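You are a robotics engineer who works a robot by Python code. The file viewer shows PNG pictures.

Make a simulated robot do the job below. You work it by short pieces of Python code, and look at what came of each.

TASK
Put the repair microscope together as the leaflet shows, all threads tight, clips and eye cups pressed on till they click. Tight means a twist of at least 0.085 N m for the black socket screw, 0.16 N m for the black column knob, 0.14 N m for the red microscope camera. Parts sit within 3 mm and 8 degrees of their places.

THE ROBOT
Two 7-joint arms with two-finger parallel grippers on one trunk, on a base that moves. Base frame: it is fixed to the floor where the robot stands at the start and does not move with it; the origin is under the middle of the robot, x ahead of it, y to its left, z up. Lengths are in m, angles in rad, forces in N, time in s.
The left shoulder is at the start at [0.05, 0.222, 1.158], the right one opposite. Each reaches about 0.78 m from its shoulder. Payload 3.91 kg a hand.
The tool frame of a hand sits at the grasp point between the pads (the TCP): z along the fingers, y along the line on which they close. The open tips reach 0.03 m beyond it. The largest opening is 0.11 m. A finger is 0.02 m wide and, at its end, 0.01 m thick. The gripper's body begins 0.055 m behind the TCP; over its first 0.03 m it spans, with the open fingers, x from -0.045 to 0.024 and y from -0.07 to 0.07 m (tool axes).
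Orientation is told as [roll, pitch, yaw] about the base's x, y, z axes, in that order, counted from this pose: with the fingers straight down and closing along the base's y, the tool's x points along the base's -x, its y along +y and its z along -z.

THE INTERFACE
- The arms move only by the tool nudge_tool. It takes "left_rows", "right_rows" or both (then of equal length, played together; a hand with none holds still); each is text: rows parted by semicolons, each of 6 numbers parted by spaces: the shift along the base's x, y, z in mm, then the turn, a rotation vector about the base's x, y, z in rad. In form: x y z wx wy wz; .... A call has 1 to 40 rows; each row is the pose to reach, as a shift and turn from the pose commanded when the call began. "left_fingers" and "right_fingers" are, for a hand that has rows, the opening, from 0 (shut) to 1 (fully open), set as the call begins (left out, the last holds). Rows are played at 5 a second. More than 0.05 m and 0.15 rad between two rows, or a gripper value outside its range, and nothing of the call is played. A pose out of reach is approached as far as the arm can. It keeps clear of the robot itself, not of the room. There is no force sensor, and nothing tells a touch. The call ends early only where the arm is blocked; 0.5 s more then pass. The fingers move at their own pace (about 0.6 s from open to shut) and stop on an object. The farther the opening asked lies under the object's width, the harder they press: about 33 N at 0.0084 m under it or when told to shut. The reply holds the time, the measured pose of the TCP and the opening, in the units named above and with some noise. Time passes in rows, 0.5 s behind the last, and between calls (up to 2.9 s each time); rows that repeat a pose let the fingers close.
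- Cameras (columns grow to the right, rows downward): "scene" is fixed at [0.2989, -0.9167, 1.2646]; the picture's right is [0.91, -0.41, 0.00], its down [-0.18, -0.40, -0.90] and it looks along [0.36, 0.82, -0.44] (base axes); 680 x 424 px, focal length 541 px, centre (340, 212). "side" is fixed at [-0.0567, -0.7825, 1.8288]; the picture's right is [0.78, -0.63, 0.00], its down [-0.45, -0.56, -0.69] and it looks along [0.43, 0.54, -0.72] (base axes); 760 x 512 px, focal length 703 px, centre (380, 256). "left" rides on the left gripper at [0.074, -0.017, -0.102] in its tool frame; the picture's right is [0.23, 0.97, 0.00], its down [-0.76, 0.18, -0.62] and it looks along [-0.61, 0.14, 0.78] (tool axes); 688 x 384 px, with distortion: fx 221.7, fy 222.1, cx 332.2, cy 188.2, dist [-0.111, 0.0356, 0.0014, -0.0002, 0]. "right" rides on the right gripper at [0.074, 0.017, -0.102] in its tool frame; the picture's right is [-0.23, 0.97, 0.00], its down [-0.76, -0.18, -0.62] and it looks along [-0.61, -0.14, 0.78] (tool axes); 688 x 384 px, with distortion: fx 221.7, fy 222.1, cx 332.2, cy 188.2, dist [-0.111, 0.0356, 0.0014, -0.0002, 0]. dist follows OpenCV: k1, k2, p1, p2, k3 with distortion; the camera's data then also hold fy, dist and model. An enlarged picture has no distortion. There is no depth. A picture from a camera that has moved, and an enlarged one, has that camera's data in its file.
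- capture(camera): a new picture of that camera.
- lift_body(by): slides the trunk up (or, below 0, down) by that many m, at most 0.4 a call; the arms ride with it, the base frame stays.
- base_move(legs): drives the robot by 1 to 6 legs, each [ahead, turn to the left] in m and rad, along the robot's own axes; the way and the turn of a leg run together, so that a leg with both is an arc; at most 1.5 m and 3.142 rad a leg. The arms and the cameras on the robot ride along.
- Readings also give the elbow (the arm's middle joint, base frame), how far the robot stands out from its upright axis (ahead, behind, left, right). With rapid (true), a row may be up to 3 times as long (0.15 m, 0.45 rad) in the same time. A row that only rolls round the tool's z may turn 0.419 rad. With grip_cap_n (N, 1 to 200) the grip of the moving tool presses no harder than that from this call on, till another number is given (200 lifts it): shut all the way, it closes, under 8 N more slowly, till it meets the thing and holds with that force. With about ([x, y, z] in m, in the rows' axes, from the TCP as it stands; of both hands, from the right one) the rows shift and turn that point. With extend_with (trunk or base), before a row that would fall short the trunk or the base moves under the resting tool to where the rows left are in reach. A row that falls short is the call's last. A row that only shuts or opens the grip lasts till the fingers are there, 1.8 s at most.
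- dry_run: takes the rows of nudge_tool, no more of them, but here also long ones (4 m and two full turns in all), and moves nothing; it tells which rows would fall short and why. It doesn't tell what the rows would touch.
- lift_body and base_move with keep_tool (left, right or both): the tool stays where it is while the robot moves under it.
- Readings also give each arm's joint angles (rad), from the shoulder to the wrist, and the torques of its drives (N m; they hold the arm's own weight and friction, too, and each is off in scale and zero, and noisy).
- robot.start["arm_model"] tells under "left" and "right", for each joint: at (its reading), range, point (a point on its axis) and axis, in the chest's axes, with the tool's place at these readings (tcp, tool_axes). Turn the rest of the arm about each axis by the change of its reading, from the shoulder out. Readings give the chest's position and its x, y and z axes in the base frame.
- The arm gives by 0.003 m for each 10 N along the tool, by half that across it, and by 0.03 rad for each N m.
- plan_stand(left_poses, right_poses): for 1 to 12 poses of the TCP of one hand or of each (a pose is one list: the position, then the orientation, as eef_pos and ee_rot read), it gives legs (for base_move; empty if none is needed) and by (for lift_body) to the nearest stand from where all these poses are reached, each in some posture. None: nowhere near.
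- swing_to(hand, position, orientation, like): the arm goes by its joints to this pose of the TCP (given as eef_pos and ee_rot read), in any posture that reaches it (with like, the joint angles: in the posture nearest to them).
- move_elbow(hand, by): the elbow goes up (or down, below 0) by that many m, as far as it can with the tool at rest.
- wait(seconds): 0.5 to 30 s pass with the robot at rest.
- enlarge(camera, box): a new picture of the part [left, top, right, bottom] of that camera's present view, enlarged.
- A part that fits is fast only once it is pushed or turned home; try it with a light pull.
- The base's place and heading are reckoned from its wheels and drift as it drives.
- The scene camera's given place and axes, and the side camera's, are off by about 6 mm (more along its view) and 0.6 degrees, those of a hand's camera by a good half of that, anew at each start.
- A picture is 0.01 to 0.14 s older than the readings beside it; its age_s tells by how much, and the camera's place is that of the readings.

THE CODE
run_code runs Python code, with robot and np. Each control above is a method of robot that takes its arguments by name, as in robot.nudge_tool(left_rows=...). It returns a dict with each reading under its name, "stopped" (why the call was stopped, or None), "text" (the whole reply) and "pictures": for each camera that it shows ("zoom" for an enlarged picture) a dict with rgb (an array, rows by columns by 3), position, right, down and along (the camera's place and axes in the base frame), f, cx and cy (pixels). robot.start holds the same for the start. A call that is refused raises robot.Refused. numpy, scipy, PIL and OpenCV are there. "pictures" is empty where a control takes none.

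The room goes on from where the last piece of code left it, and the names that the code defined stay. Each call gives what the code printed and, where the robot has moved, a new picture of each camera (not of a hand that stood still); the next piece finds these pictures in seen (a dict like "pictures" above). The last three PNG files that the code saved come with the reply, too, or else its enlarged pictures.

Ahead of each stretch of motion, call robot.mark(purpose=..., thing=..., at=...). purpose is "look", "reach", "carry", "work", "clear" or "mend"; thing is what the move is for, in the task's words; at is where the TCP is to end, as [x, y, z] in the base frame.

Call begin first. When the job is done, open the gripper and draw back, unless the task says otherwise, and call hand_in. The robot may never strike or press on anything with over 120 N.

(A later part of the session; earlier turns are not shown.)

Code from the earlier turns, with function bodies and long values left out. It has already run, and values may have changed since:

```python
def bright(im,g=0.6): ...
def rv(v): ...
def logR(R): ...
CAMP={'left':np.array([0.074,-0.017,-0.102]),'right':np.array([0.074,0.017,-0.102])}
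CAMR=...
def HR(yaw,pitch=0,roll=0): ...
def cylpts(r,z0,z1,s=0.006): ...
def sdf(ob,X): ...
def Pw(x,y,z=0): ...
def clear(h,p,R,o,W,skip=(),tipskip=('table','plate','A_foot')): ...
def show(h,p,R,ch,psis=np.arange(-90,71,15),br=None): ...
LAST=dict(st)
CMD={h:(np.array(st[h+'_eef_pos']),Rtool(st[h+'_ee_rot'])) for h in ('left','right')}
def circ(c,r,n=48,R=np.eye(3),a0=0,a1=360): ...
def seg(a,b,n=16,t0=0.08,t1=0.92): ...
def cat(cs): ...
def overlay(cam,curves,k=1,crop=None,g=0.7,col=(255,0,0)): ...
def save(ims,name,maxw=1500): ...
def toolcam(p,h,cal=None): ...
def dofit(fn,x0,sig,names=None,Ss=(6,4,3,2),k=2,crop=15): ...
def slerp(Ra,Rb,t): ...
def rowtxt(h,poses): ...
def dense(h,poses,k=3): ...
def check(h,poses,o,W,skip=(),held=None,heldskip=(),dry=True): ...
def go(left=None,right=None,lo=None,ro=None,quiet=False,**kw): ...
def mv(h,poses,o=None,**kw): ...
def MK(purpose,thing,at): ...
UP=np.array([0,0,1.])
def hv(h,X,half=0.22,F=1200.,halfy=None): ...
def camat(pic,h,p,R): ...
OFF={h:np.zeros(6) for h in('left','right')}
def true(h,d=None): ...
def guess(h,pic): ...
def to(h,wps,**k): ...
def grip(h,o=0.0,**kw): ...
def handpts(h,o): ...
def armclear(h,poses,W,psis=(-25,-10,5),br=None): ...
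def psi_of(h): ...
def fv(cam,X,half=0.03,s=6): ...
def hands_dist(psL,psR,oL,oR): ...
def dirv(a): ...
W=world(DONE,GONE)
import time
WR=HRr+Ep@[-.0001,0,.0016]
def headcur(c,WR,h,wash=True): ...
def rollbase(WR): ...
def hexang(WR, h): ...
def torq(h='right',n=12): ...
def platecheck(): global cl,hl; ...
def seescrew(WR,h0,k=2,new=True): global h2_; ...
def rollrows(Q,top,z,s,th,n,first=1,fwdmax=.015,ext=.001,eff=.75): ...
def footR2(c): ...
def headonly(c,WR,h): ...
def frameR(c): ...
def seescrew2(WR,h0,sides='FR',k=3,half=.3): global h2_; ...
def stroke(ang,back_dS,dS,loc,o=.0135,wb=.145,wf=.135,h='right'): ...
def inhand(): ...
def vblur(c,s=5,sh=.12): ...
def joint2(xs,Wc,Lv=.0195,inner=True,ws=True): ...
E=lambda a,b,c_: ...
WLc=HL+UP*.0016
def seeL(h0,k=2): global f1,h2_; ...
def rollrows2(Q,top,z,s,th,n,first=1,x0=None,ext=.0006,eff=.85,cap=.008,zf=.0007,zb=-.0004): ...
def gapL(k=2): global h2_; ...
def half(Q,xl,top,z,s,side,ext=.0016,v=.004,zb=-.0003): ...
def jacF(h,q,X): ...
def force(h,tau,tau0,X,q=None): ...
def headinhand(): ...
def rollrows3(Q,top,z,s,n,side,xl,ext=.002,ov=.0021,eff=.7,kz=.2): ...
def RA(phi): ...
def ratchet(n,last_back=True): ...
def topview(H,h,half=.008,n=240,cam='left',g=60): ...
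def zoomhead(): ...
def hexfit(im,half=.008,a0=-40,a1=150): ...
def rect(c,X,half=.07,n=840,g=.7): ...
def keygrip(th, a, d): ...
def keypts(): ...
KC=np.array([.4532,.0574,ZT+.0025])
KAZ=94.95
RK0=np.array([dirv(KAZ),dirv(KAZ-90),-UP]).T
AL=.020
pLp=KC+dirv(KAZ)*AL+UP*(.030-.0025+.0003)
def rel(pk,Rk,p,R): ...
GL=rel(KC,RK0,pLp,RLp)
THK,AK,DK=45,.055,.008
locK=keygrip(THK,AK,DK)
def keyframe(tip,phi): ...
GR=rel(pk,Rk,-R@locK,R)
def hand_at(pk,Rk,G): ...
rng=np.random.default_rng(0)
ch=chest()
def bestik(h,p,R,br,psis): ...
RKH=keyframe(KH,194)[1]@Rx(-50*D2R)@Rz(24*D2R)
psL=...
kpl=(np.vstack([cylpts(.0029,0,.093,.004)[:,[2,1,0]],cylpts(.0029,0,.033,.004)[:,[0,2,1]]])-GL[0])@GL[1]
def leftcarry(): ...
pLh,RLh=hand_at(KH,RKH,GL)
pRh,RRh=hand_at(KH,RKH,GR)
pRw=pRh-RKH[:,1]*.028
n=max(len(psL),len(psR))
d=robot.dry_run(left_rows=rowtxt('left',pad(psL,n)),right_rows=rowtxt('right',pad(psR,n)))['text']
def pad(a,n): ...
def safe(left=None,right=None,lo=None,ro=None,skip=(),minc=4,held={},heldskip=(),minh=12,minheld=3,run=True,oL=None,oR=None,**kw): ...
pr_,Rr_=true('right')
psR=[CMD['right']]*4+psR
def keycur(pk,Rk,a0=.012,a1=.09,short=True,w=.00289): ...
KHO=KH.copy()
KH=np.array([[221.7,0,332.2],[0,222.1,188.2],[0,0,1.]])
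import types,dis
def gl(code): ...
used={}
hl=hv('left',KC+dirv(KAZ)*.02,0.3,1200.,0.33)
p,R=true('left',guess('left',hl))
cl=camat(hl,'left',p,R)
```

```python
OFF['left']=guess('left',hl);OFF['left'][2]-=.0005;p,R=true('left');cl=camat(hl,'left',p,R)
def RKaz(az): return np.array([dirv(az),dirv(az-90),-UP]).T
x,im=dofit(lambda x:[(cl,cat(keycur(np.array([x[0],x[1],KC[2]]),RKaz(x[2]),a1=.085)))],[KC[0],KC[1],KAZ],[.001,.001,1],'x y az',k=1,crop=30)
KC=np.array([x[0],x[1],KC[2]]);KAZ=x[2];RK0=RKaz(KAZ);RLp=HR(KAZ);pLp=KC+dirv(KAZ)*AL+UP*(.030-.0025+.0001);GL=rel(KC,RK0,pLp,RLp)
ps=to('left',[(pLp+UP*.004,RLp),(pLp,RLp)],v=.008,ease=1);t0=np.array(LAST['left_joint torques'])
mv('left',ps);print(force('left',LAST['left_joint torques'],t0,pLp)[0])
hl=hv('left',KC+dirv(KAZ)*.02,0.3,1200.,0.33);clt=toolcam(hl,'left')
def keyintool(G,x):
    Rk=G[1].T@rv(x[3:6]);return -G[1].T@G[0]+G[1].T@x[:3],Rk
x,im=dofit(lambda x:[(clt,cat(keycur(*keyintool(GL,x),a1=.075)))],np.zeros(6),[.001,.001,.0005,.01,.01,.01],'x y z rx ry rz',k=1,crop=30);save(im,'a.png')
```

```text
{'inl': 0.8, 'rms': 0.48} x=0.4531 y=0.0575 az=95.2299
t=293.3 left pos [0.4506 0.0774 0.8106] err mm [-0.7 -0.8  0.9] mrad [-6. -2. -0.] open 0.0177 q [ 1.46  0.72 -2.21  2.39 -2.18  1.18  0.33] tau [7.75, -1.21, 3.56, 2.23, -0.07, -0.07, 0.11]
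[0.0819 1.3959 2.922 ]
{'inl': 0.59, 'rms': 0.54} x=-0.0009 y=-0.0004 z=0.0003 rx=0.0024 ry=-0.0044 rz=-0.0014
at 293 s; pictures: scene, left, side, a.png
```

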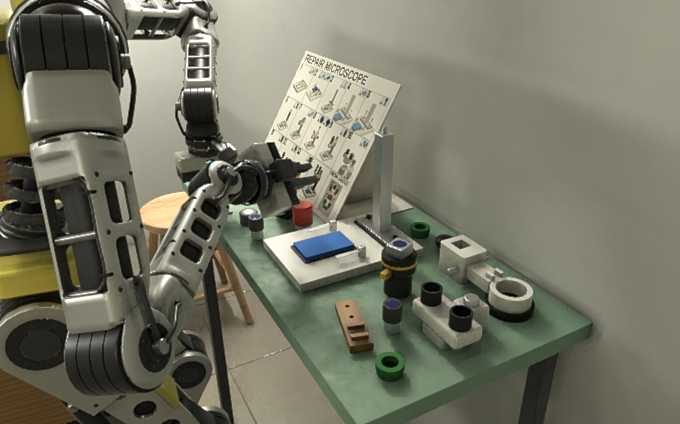

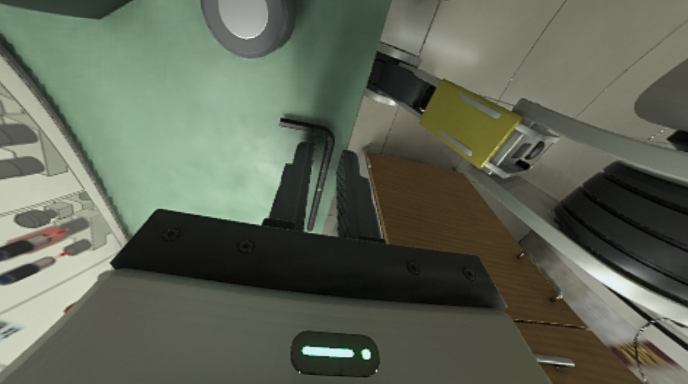

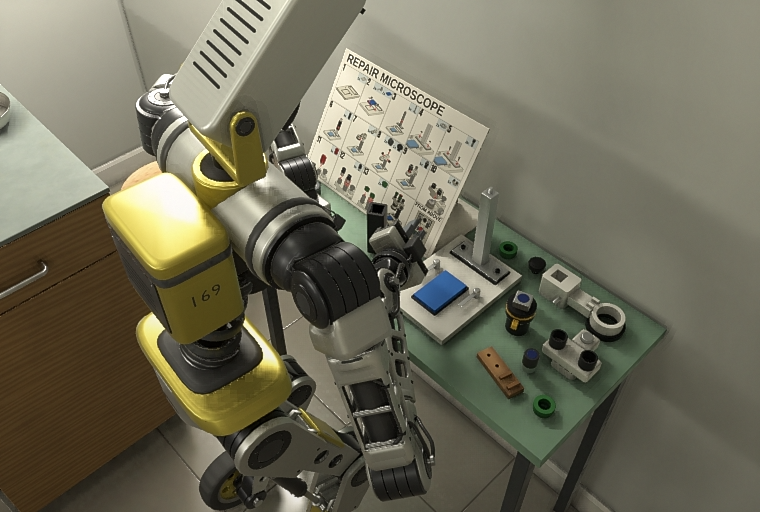

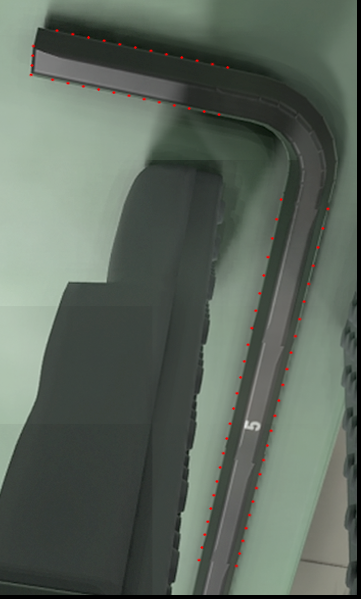

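```python
grip('left',0.0);pLgrip=(CMD['left'][0].copy(),CMD['left'][1].copy())
MK('carry','hex key',pLh)
p0,Rc0=CMD['left'];mv('left',[(p0+UP*.003,Rc0),(p0+[.001,0,.010],Rc0)])
hl=hv('left',CMD['left'][0]-UP*.028,0.3,1200.,0.33);clt=toolcam(hl,'left')
xk,im=dofit(lambda x:[(clt,cat(keycur(*keyintool(GL,x),a0=.032,a1=.075)))],np.zeros(6),[.001,.0005,.0005,.05,.01,.01],'x y z rx ry rz',k=1,crop=90);save(im,'a.png')
```

```text
t=293.8 left pos [0.4509 0.0773 0.8104] err mm [-0.4 -0.9  0.7] mrad [-3.  6. -1.] open 0.0048 q [ 1.47  0.72 -2.21  2.39 -2.17  1.18  0.32] tau [8.49, -0.91, 3.98, 2.39, 0.08, 0.04, 0.03]
t=294.7 left pos [0.4529 0.0783 0.821 ] err mm [0.6 0.1 1.3] mrad [-3.  6. -3.] open 0.0048 q [ 1.49  0.73 -2.19  2.41 -2.13  1.19  0.31] tau [8.75, 0.12, 4.19, 2.4, 0.15, 0.19, 0.04]
{'inl': 0.22, 'rms': 0.32} x=-0.0002 y=-0.0001 z=0.0001 rx=0.0148 ry=-0.0001 rz=0.0012
at 295 s; pictures: scene, left, side, a.png
```

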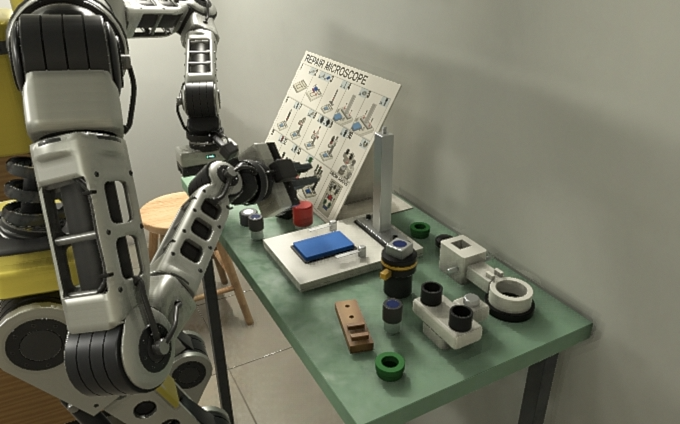

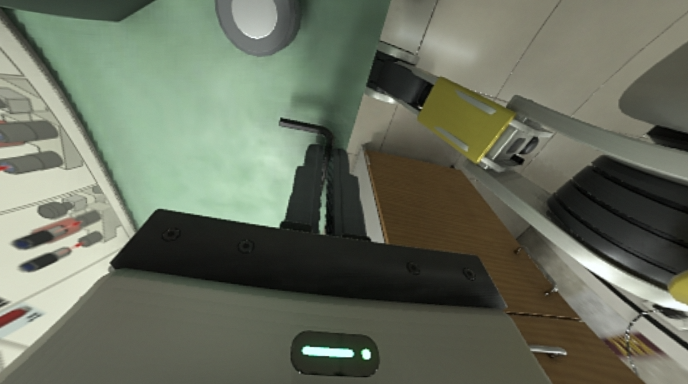

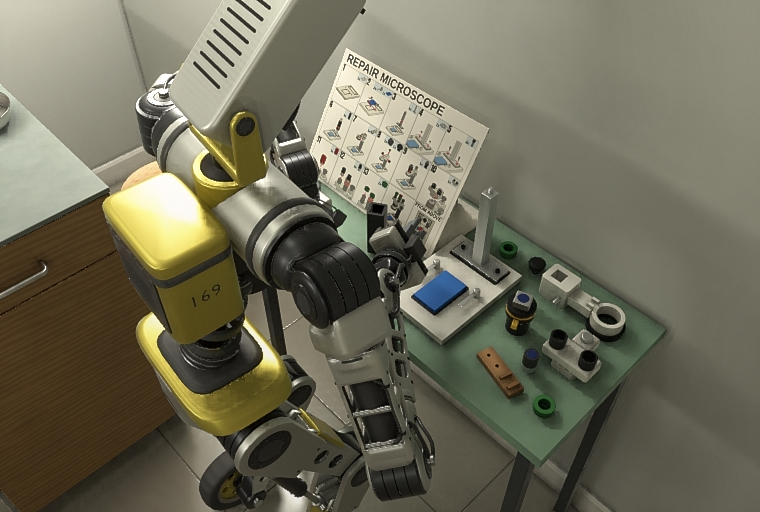

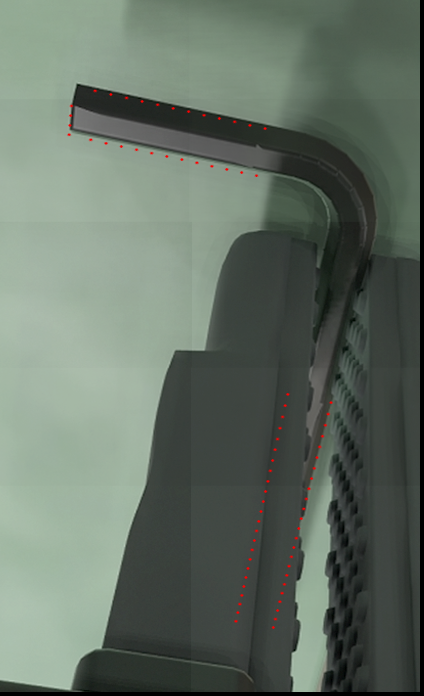

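```python
pLh,RLh=hand_at(KHO,RKH,GL)
pl_,Rl_=true('left')
wpsC=[([.475,.074,.855],RLp),([.515,.06,.905],slerp(RLp,RLh,.12)),([.585,.03,.975],slerp(RLp,RLh,.55)),(pLh-RLh[:,2]*.045+RKH[:,1]*.004,RLh),(pLh,RLh)]
psC=to('left',wpsC)
kR=np.vstack(list(handpts('right',.0135).values()))@CMD['right'][1].T+CMD['right'][0]
from scipy.spatial import cKDTree
tr=cKDTree(kR);print('key to right hand',[round(tr.query(kpl@R_.T+p_)[0].min()*1000) for p_,R_ in psC])
if safe(psC,None,held={'left':kpl},heldskip=('table',),minc=8):
    hr=hv('right',KHO+RKH@[.035,.008,0],0.35,1200.,0.3);OFF['left']=guess('left',seen['left']) if False else OFF['left']
    p,R=true('right',guess('right',hr));cr=camat(hr,'right',p,R)
    save([overlay(cr,keycur(KHO,RKH,a0=.032))],'a.png')
```

```text
key to right hand [166, 157, 144, 135, 121, 110, 99, 90, 86, 82, 78, 71, 64, 54, 43, 26, 20, 20]
left 18 rows; clear 24.5 ('tip', 'sleeve') row 7.0; held (11.9, 'sleeve', 6.0); 
hands 24 row 18; every row is in reach
t=298.8 left pos [ 0.6328 -0.0487  0.914 ] err mm [ 1.3 -0.2  0.4] mrad [-1.  2. -3.] open 0.0048 q [ 1.5   0.7  -1.84  1.96 -1.68  0.61  1.06] tau [11.22, -0.89, 6.52, 0.55, 0.16, -0.95, 0.0]
at 299 s; pictures: scene, left, side, a.png
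```

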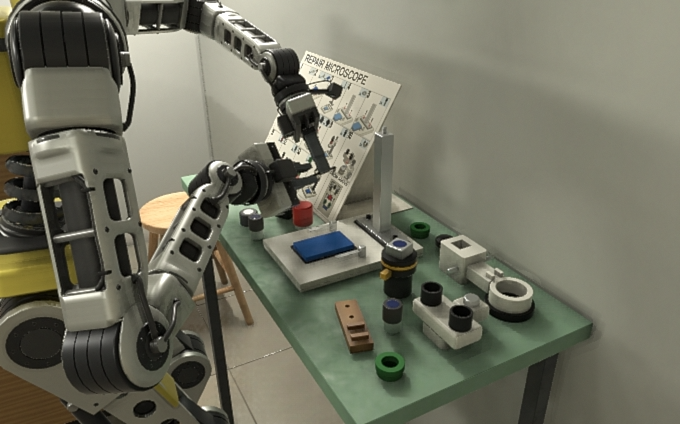

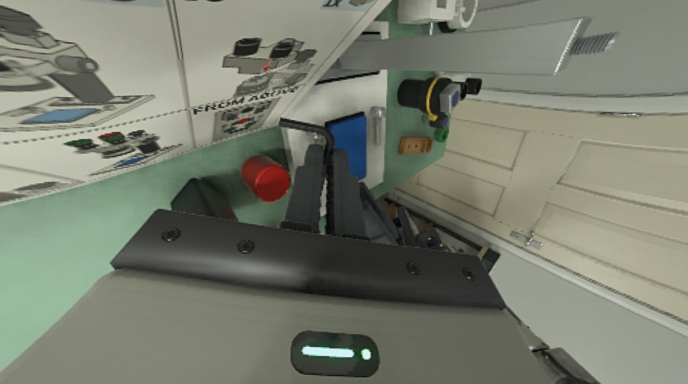

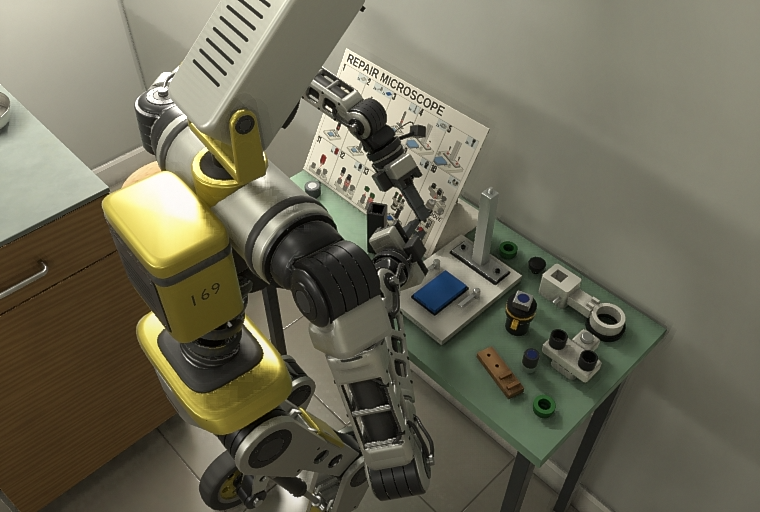

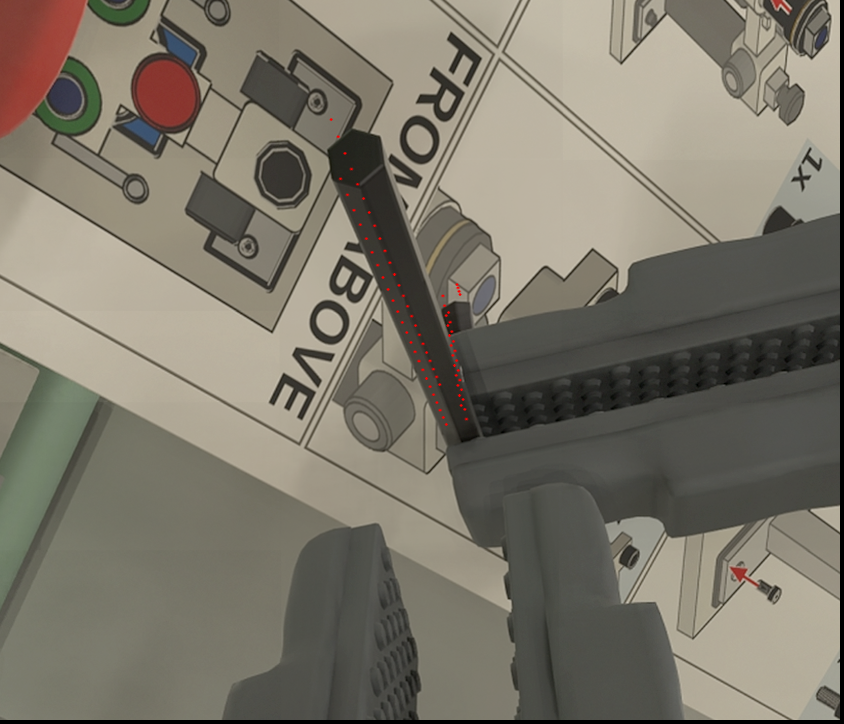

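```python
HXV=[np.array([np.cos(k*np.pi/3),np.sin(k*np.pi/3)])*.00285 for k in range(6)]
KL=.0927
def keysil(c,pk,Rk,a0=.012,a1=.09,b0=None,b1=.032,end=False,tip=False):
    cam=Rk.T@(c['position']-pk);o=[];P=lambda X:pk+Rk@np.asarray(X)
    def ext(c2):
        an=[np.arctan2(*((v-c2)@np.array([[-c2[1],-c2[0]],[c2[0],-c2[1]]]).T*[1,1])) if 0 else np.cross(-c2,v-c2)/(-c2@(v-c2)) for v in HXV];return int(np.argmin(an)),int(np.argmax(an))
    if a0 is not None:
        for k in ext(cam[[1,2]]): o.append(seg(P([a0,*HXV[k]]),P([a1,*HXV[k]]),16,0,1))
    if b0 is not None:
        for k in ext(cam[[0,2]]): o.append(seg(P([HXV[k][0],b0,HXV[k][1]]),P([HXV[k][0],b1,HXV[k][1]]),8,0,1))
    for k in range(6):
        m=(HXV[k]+HXV[(k+1)%6])/2
        if end and m@(cam[[1,2]]-m)<0: o.append(seg(P([KL,*HXV[k]]),P([KL,*HXV[(k+1)%6]]),4,.2,.8))
        if tip and m@(cam[[0,2]]-m)>0 and m@(cam[[0,2]]-m)/np.linalg.norm(m)/np.linalg.norm(cam[[0,2]]-m)>.25: o.append(seg(P([HXV[k][0],.033,HXV[k][1]]),P([HXV[(k+1)%6][0],.033,HXV[(k+1)%6][1]]),4,.2,.8))
    return o
OFF['right']=guess('right',hr)
def kp_(x,pk,Rk): return pk+Rk@x[:3]+Rk@[.02,0,0]-Rk@rv(x[3:6])@[.02,0,0],Rk@rv(x[3:6])
x,im=dofit(lambda x:[(cr,cat(keysil(cr,*kp_(x,KHO,RKH),a0=.035,a1=.088,end=True)+keysil(cr,*kp_(x,KHO,RKH),a0=None,b0=.030,b1=.0325,tip=True)))],[0,-.001,-.001,0,0,0],[.001,.002,.002,.015,.01,.015],'x y z rx ry rz',Ss=(14,9,5,3,2),k=2,crop=40);save(im,'a.png')
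pk,Rk=kp_(x,KHO,RKH);pRg,RRg=hand_at(pk,Rk,GR);print((pRg-pRh)*1000,logR(RRg@RRh.T))
```

```text
{'inl': 0.69, 'rms': 0.27} x=0.0003 y=-0.0023 z=-0.0015 rx=-0.0042 ry=-0.0007 rz=0.0327
[-1.324   0.3757  1.2214] [ 0.009  -0.0213 -0.0235]
at 299 s; pictures: a.png
```

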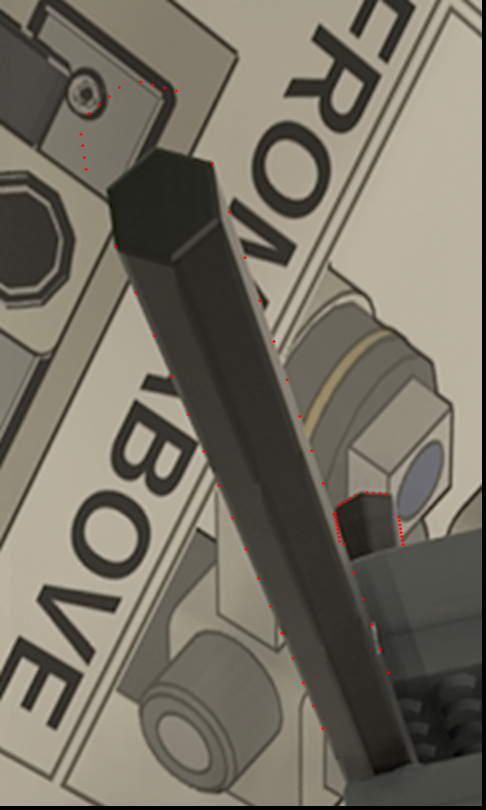

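```python
x,im=dofit(lambda x:[(cr,cat(keysil(cr,*kp_(x,KHO,RKH),a0=.035,a1=.088,end=True)+keysil(cr,*kp_(x,KHO,RKH),a0=None,b0=.030,b1=.0325,tip=True)))],[0,-.0027,-.0017,0,0,0],[.001,.001,.001,.015,.01,.005],'x y z rx ry rz',Ss=(7,5,3,2),k=2,crop=40);save(im,'a.png')
pk,Rk=kp_(x,KHO,RKH);pRg,RRg=hand_at(pk,Rk,GR);print((pRg-pRh)*1000,logR(RRg@RRh.T))
```

```text
{'inl': 0.74, 'rms': 0.42} x=-0.0007 y=-0.0029 z=-0.0016 rx=-0.0015 ry=0.0049 rz=0.0021
[-0.3357 -1.0699  3.2287] [ 0.0029  0.0023 -0.0041]
at 299 s; pictures: a.png
```

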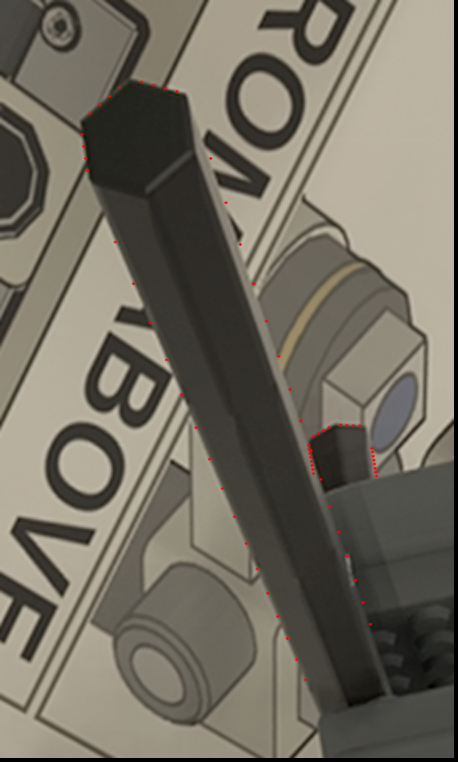

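```python
MK('reach','hex key',pRg)
ps=to('right',[(pRg-Rk[:,1]*.012,RRg),(pRg,RRg)],v=.012,ease=1);mv('right',ps)
def seekey(x0=np.zeros(6),sig=(.001,.001,.001,.01,.008,.008),Ss=(10,7,5,3,2),b0=.029,k=2):
    global hr,crt
    p,R=CMD['right'];hr=hv('right',p+R@(locK*.3+np.array([.01,0,.03])*.7+[.008,0,0]),0.2,1330.,0.16);crt=toolcam(hr,'right')
    Rk0=GR[1].T;pk0=-GR[1].T@GR[0]
    def pose(x): return pk0+Rk0@x[:3]+Rk0@[AK,0,0]-Rk0@rv(x[3:6])@[AK,0,0],Rk0@rv(x[3:6])
    x,im=dofit(lambda x:[(crt,cat(keysil(crt,*pose(x),a0=.068,a1=.089,end=True)+keysil(crt,*pose(x),a0=None,b0=b0,b1=.0325,tip=True)))],x0,sig,'x y z rx ry rz',Ss=Ss,k=k,crop=50)
    return x,pose(x),im
x,_,im=seekey();save(im,'a.png')
```

```text
t=299.9 right pos [ 0.583  -0.0784  0.8933] err mm [-0.4  0.8 -0. ] mrad [2. 1. 1.] open 0.0134 q [-0.07  0.44 -0.87  2.22 -0.56 -0.66  1.69] tau [2.85, -0.14, 2.17, 6.38, -0.17, 0.61, 0.06]
{'inl': 0.82, 'rms': 0.51} x=-0.0011 y=0.0000 z=0.0006 rx=0.0023 ry=-0.0003 rz=0.0062
at 300 s; pictures: scene, right, side, a.png
```

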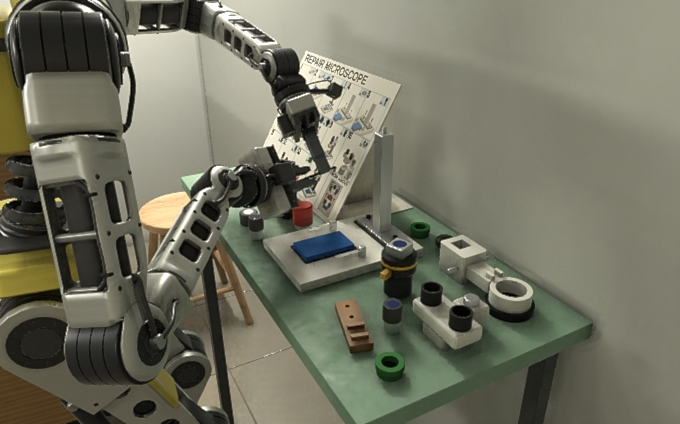

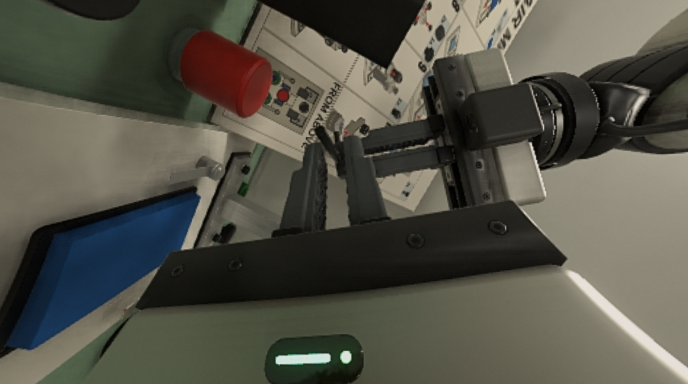

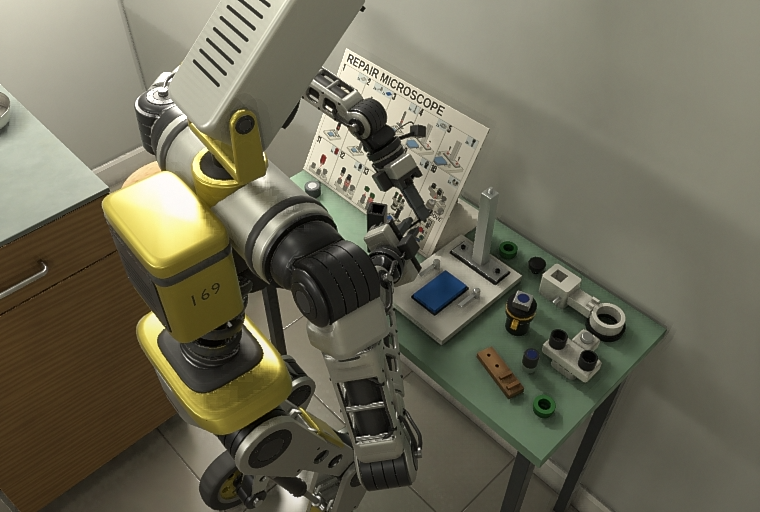

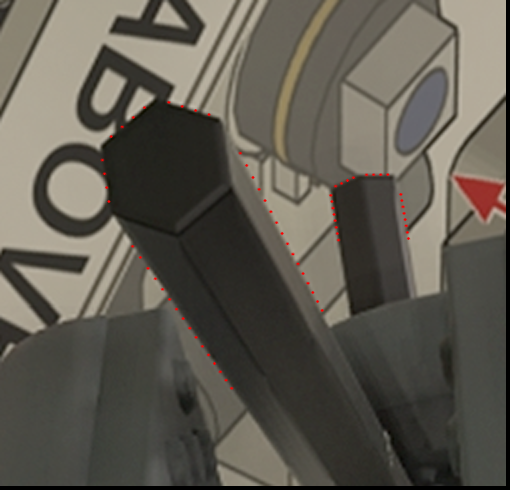

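```python
grip('right',0.0);HO={h:(CMD[h][0].copy(),CMD[h][1].copy()) for h in CMD}
MK('clear','hex key',CMD['left'][0]);grip('left',.016)
xK,(pkt,Rkt),im=seekey(x);save(im,'a.png')
tipK=pkt+Rkt@[0,.033,0];print(tipK-locK)
def keyat(H,h,phi):
    pk,Rk=keyframe(H+UP*h,phi);R=Rk@Rkt.T;return pk-R@pkt,R
work=[keyat(WLc,.003,a_) for a_ in(150,172,200,232)]+[keyat(WLc,.03,a_) for a_ in(172,232)]+[keyat(WR,.003,a_) for a_ in(160,199)]+[true('right')]
XR=np.vstack(list(handpts('right',.005).values()))[::4];trs=cKDTree(np.vstack([XR@R.T+p for p,R in work]))
XL=np.vstack(list(handpts('left',.016).values()))[::4];res=[];t_=time.time();pl0,Rl0=true('left')
def blocked(a,b,obs):
    X=a+(b-a)*np.linspace(.02,.93,60)[:,None];return min(sdf(o,X).min() for o in obs)
while time.time()-t_<25:
    p=pl0+rng.uniform([-.08,-.06,.03],[.08,.08,.2]);w=rng.normal(size=3)*.35;R=rv(w)@Rl0
    cp=p+R@CAMP['left'];Rc_=R@CAMR['left'];okv=True
    for H in (WLc,WR):
        v=Rc_.T@(H-cp);u=v[:2]/v[2]
        if v[2]<0 or u[1]<-.72 or u[1]>-.2 or abs(u[0])>1.1 or blocked(cp,H+UP*.006,[W['leaf'],W['A_column']])<.004: okv=False
    if not okv: continue
    dh=trs.query(XL@R.T+p)[0].min()
    if dh<.035: continue
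    a=bestik('left',p,R,1,[10])
    if a is None or a[0]<.25 or a[3][5]<.5: continue
    c_=clear('left',p,R,.016,W)
    if c_[0]<25: continue
    res.append((max(np.linalg.norm(p-pl0)/.03,np.linalg.norm(w)/.12)+np.linalg.norm(cp-WR)*10,p,w,cp,dh,a[0],c_))
res.sort(key=lambda r:r[0]);print(len(res))
for r in res[:6]: print(np.round(r[0],1),np.round(r[1],3),np.round(r[2],2),np.round(r[3],3),round(r[4],3),round(r[5],2),r[6])
```

```text
t=300.5 right pos [ 0.5832 -0.0785  0.8931] err mm [-0.2  0.7 -0.2] mrad [ 3.  5. -2.] open 0.004 q [-0.07  0.44 -0.87  2.22 -0.56 -0.67  1.69] tau [2.06, -0.49, 1.96, 6.89, -0.26, 0.76, -0.01]
t=301.1 left pos [ 0.6329 -0.0486  0.9144] err mm [ 1.4 -0.1  0.8] mrad [-1. -3. -2.] open 0.0159 q [ 1.5   0.7  -1.84  1.96 -1.69  0.61  1.07] tau [11.39, -1.31, 6.61, 0.58, 0.18, -0.75, -0.02]
{'inl': 0.54, 'rms': 0.35} x=-0.0010 y=0.0004 z=0.0005 rx=-0.0017 ry=-0.0042 rz=0.0129
[-0.0012 -0.0002  0.0007]
228
7.3 [ 0.69  -0.096  1.006] [ 0.24  0.2  -0.24] [ 0.779 -0.064  1.092] 0.064 0.71 (np.float64(25.1), 'tip', 'A_column')
7.4 [ 0.698 -0.092  1.004] [ 0.19 -0.07 -0.38] [ 0.77  -0.064  1.106] 0.07 0.8 (np.float64(27.5), 'tip', 'A_column')
7.6 [ 0.681 -0.093  0.998] [ 0.47  0.11 -0.23] [ 0.76  -0.083  1.097] 0.054 0.65 (np.float64(34.1), 'tip', 'A_column')
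7.8 [ 0.689 -0.093  1.023] [-0.01  0.04 -0.52] [ 0.779 -0.061  1.108] 0.066 0.8 (np.float64(26.7), 'body', 'leaf')
7.9 [ 0.683 -0.085  1.027] [ 0.25  0.13 -0.27] [ 0.767 -0.056  1.118] 0.061 0.77 (np.float64(42.3), 'cam', 'wall')
7.9 [ 0.701 -0.099  1.015] [ 0.16 -0.11 -0.31] [ 0.766 -0.063  1.117] 0.078 0.81 (np.float64(25.2), 'tip', 'A_column')
at 301 s; pictures: scene, right, left, side, a.png
```

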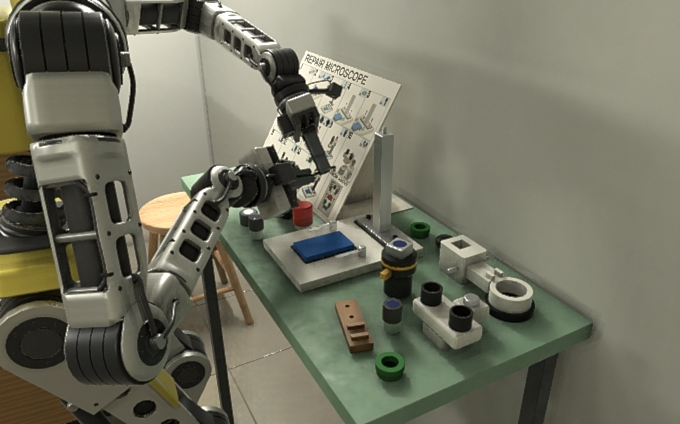

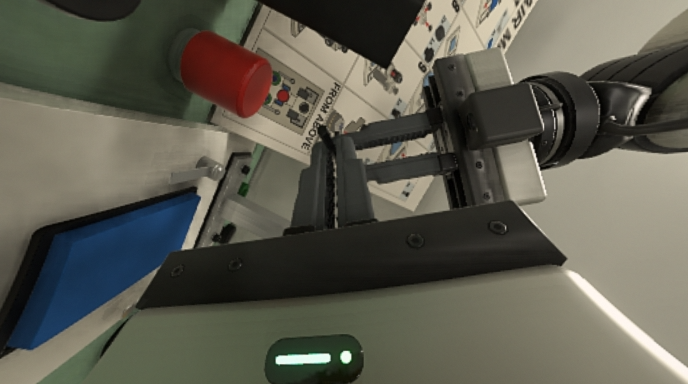

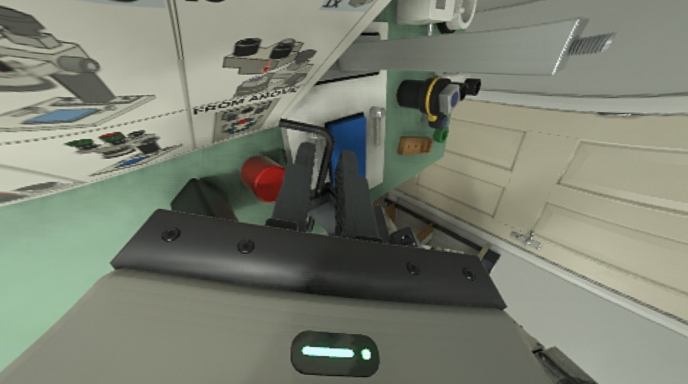

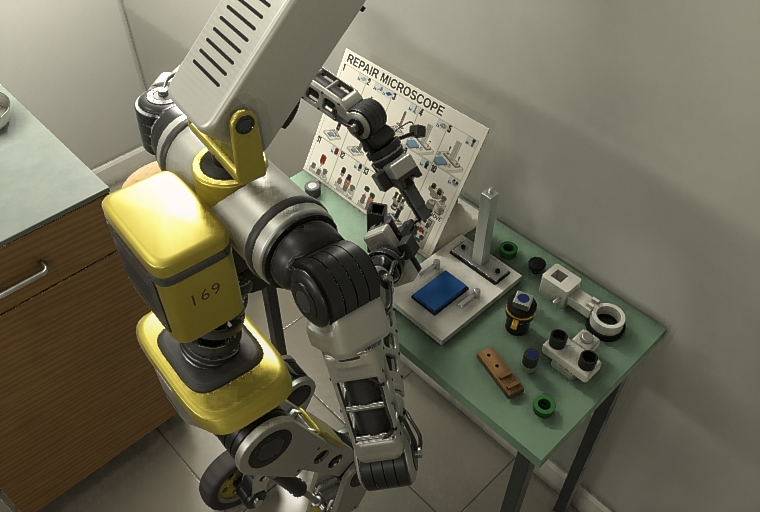

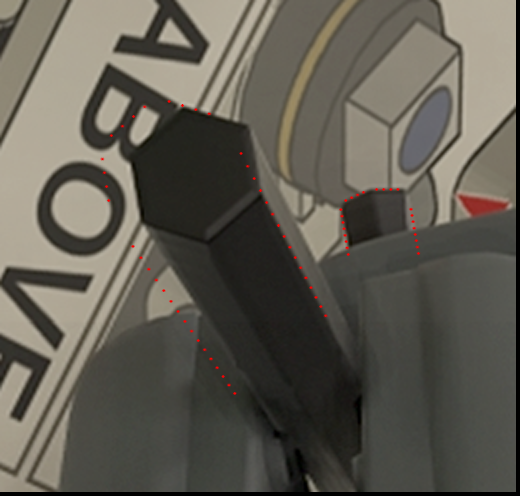

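```python
xK,(pkt,Rkt),im=seekey(np.array([-.001,.0002,-.0003,0,0,.008]),sig=(.0007,.0007,.0007,.006,.008,.008),Ss=(8,5,3,2),b0=.031,k=3);save(im,'a.png')
tipK=pkt+Rkt@[0,.033,0];print((tipK-locK)*1000)
kpr=np.vstack([cylpts(.0029,0,.093,.004)[:,[2,1,0]],cylpts(.0029,0,.033,.004)[:,[0,2,1]]])@Rkt.T+pkt
pLw=np.array([.683,-.088,1.022]);RLw=rv([.27,.1,-.27])@Rl0
psL=to('left',[(pl0-Rl0[:,2]*.035,Rl0),(pLw,RLw)])
pr0,Rr0=true('right');p1,R1=keyat(WR,.006+.006,199);p2,R2=keyat(WR,.006+.03,199)
psR=[CMD['right']]*2+to('right',[(pr0+[-.002,-.03,-.002],slerp(Rr0,R2,.12)),(np.array([.6,-.19,.885]),slerp(Rr0,R2,.65)),(p2,R2),(p1,R1)])
for p_,R_ in psR[::2]: show('right',p_,R_,ch,[-25],br=-1)
armclear('right',psR,W,psis=(-40,-25,-10))
safe(psL,psR,held={'right':kpr},heldskip=('A_scrR','A_foot'),run=False);print(psi_of('right'))
```

```text
{'inl': 0.74, 'rms': 0.54} x=-0.0014 y=0.0002 z=-0.0002 rx=0.0043 ry=0.0056 rz=0.0074
[-1.2912 -0.2492  0.9614]
   0.29 4 -24 [ 0.15  0.56 -1.1   2.23 -0.66 -0.81  1.97] [ 0.32 -0.44  0.9 ]
   0.27 4 -24 [ 0.14  0.59 -1.08  2.25 -0.62 -0.81  1.93] [ 0.32 -0.45  0.9 ]
   0.18 4 -24 [ 0.15  0.73 -1.    2.33 -0.35 -0.83  1.66] [ 0.32 -0.48  0.93]
   0.14 4 -24 [ 0.18  0.83 -0.91  2.37 -0.07 -0.91  1.36] [ 0.32 -0.5   0.95]
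   0.14 4 -24 [ 0.26  0.89 -0.84  2.37  0.18 -1.02  1.08] [ 0.34 -0.52  0.97]
   0.2 4 -24 [ 0.41  0.9  -0.82  2.31  0.39 -1.17  0.83] [ 0.36 -0.52  0.98]
   0.26 4 -24 [ 0.38  0.89 -0.84  2.25  0.34 -1.13  0.79] [ 0.36 -0.52  0.98]
arm {-40: ((112, 'table', 0), (0.14, 4, 6)), -25: ((112, 'table', 0), (0.14, 4, 6)), -10: ((112, 'table', 0), (0.14, 4, 6))}
left 13 rows; clear 35.7 ('body', 'sleeve') row 0.5; 
right 13 rows; clear 30.3 ('tip', 'A_clipR') row 13.0; held (5.5, 'A_column', 9.5); 
hands 12 row 1; every row is in reach
checked only
-40
at 301 s; pictures: scene, side, a.png
```

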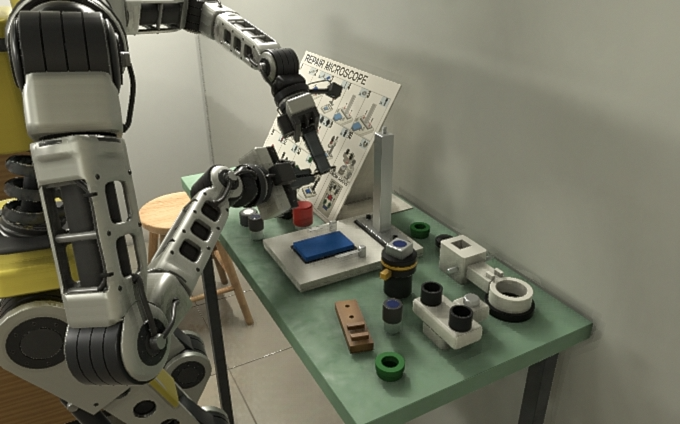

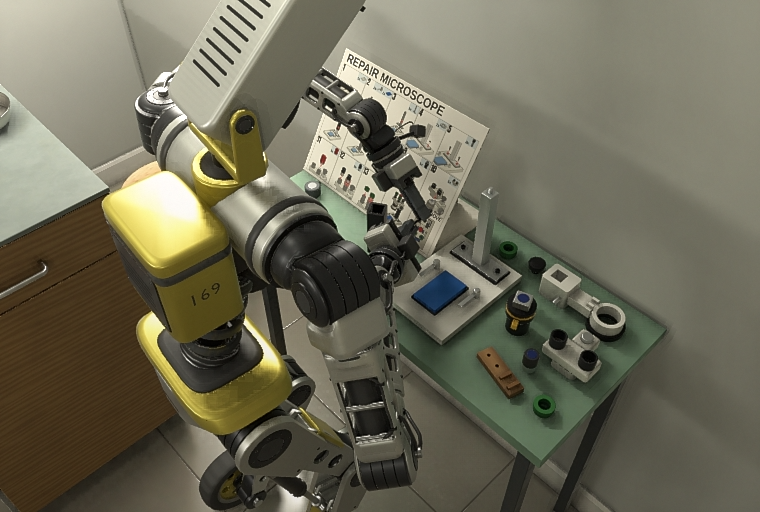

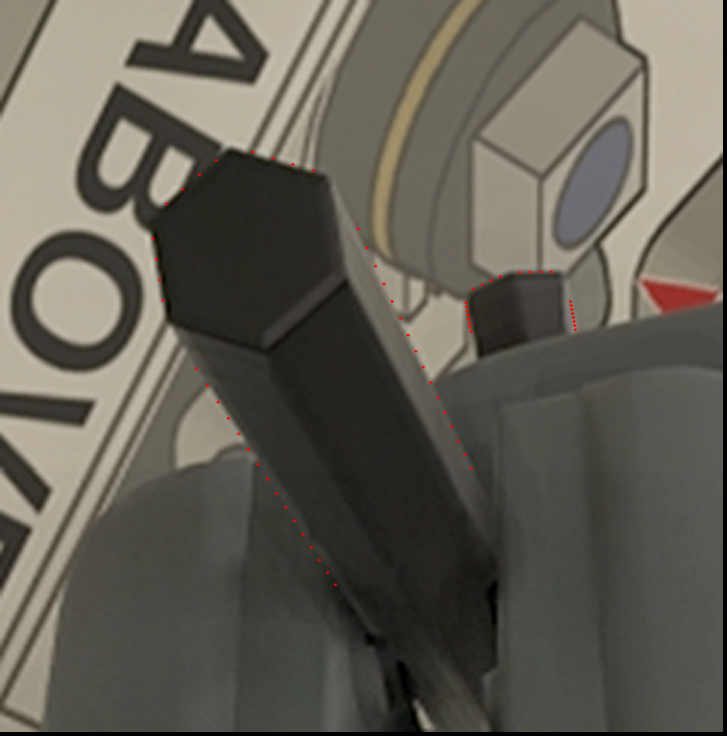

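```python
psR=[CMD['right']]*3+to('right',[(pr0+[-.002,-.03,-.004],slerp(Rr0,R2,.12)),(np.array([.594,-.205,.873]),slerp(Rr0,R2,.65)),(p2,R2),(p1,R1)])
MK('carry','hex key',p1)
if safe(psL,psR,held={'right':kpr},heldskip=('A_scrR','A_foot'),minheld=9,minh=10):
    hr=hv('right',WR+UP*.008,0.3,1330.,0.14);p,R=true('right',guess('right',hr));cr=camat(hr,'right',p,R)
    hl=hv('left',Pw(.075,0,.01),0.26,1330.,0.2);p_,R_=true('left',guess('left',hl));cl=camat(hl,'left',p_,R_);f1=fv('scene',WR+UP*.015,.025)
    kc=lambda c:keysil(c,p+R@pkt,R@Rkt,a0=.01,a1=.04,b0=.012,tip=True)+[circ(WR+UP*.0059,.0045,16),circ(WLc+UP*.0059,.0045,16)]
    save([overlay(cr,kc(cr)),overlay(cl,kc(cl)),overlay(f1,kc(f1),3)],'a.png',1600)
```

```text
left 14 rows; clear 35.7 ('body', 'sleeve') row 0.5; 
right 14 rows; clear 30.3 ('tip', 'A_clipR') row 14.0; held (13.0, 'A_column', 10.5); 
hands 12 row 1; every row is in reach
t=304.3 left pos [ 0.6839 -0.089   1.0233] err mm [ 0.9 -1.7  0.6] mrad [-2.  0.  4.] open 0.0159 q [ 1.74  0.36 -1.68  1.48 -1.14  1.2   0.63] tau [13.67, -0.25, 6.48, -0.75, 0.32, -0.38, 0.02]
t=304.3 right pos [ 0.6416 -0.2303  0.8714] err mm [-0.9  0.3 -0.2] mrad [-1. -4.  5.] open 0.0035 q [ 0.55  0.96 -1.04  2.25  0.34 -1.08  0.92] tau [6.04, 3.38, 5.28, 4.15, -0.44, 0.34, 0.13]
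at 304 s; pictures: scene, right, left, side, a.png
```

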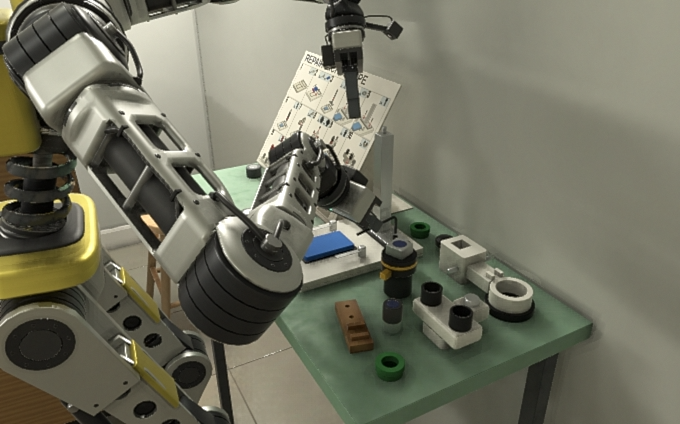

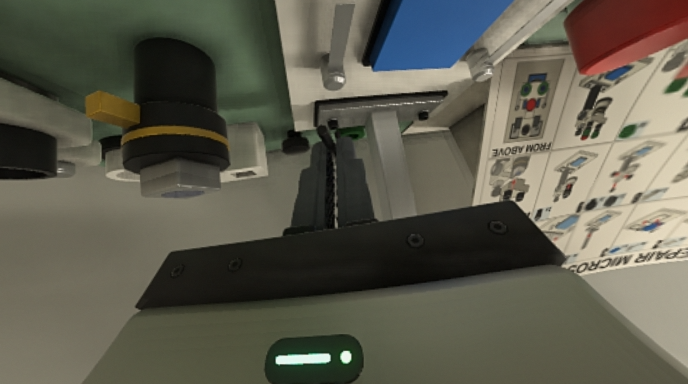

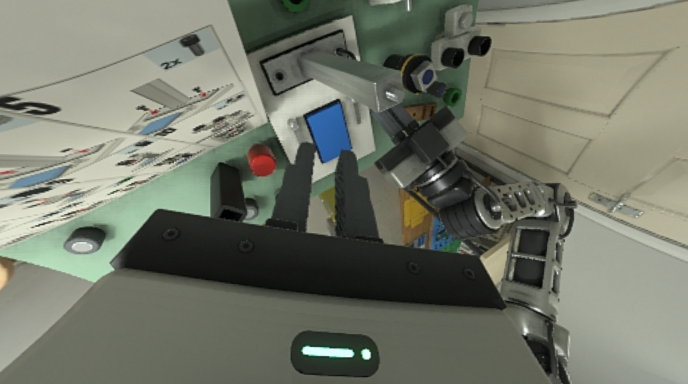

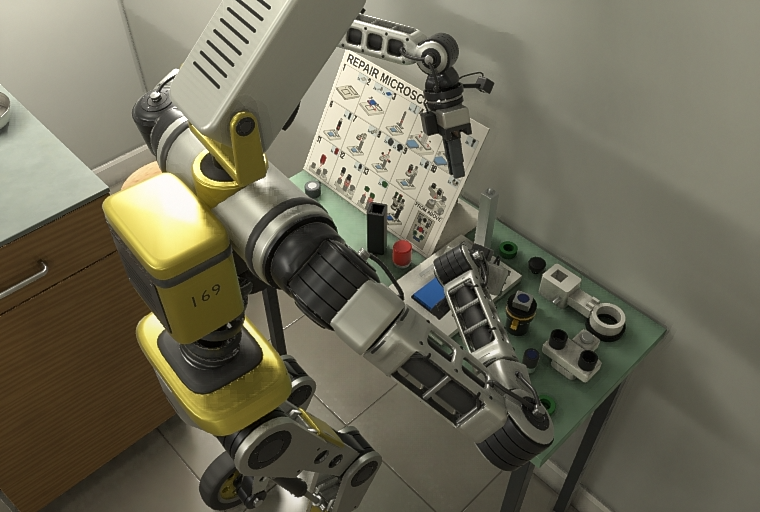

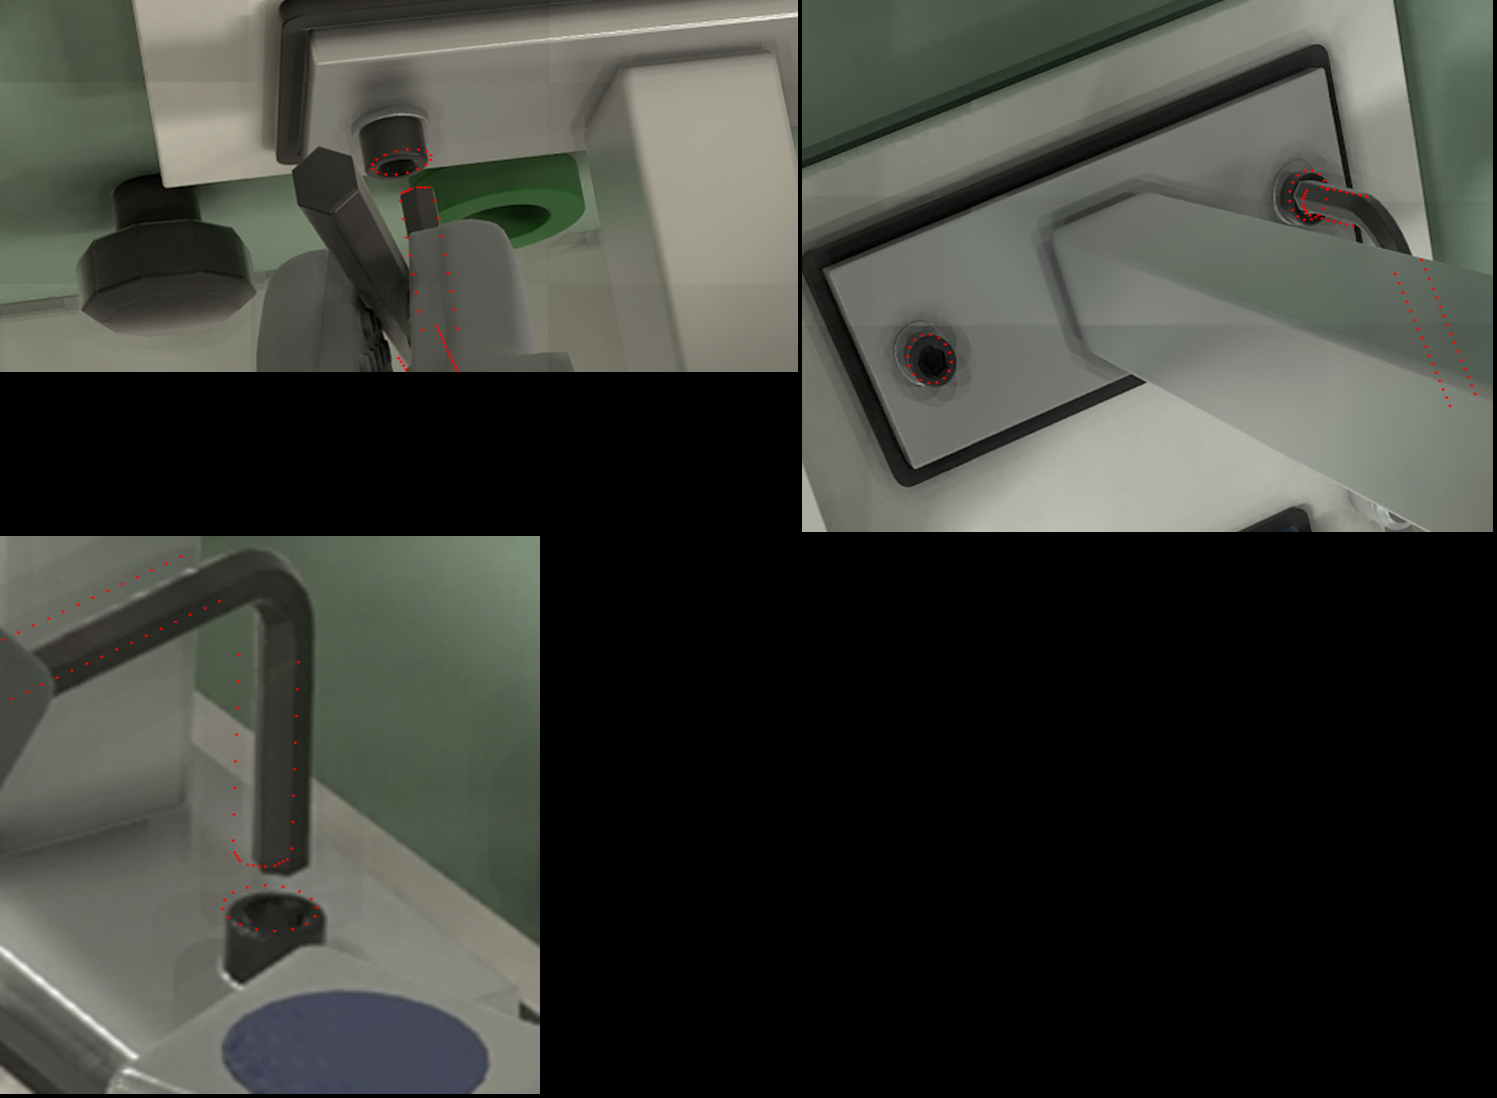

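```python
HT=WR+UP*0.0059
hr=hv('right',HT+UP*.003,0.10,1330.);hl=hv('left',HT+UP*.003,0.08,1330.);f1=fv('scene',HT+UP*.005,0.02)
from PIL import Image
def big(im,k): return np.array(Image.fromarray(im).resize((int(im.shape[1]*k),int(im.shape[0]*k)),Image.BICUBIC))
print(hr['rgb'].shape,hl['rgb'].shape,f1['rgb'].shape)
save([big(bright(hr['rgb']),2),big(bright(hl['rgb']),2.5),big(bright(f1['rgb']),3)],'a.png')
```

```text
(266, 266, 3) (212, 212, 3) (144, 144, 3)
at 304 s; pictures: a.png
```

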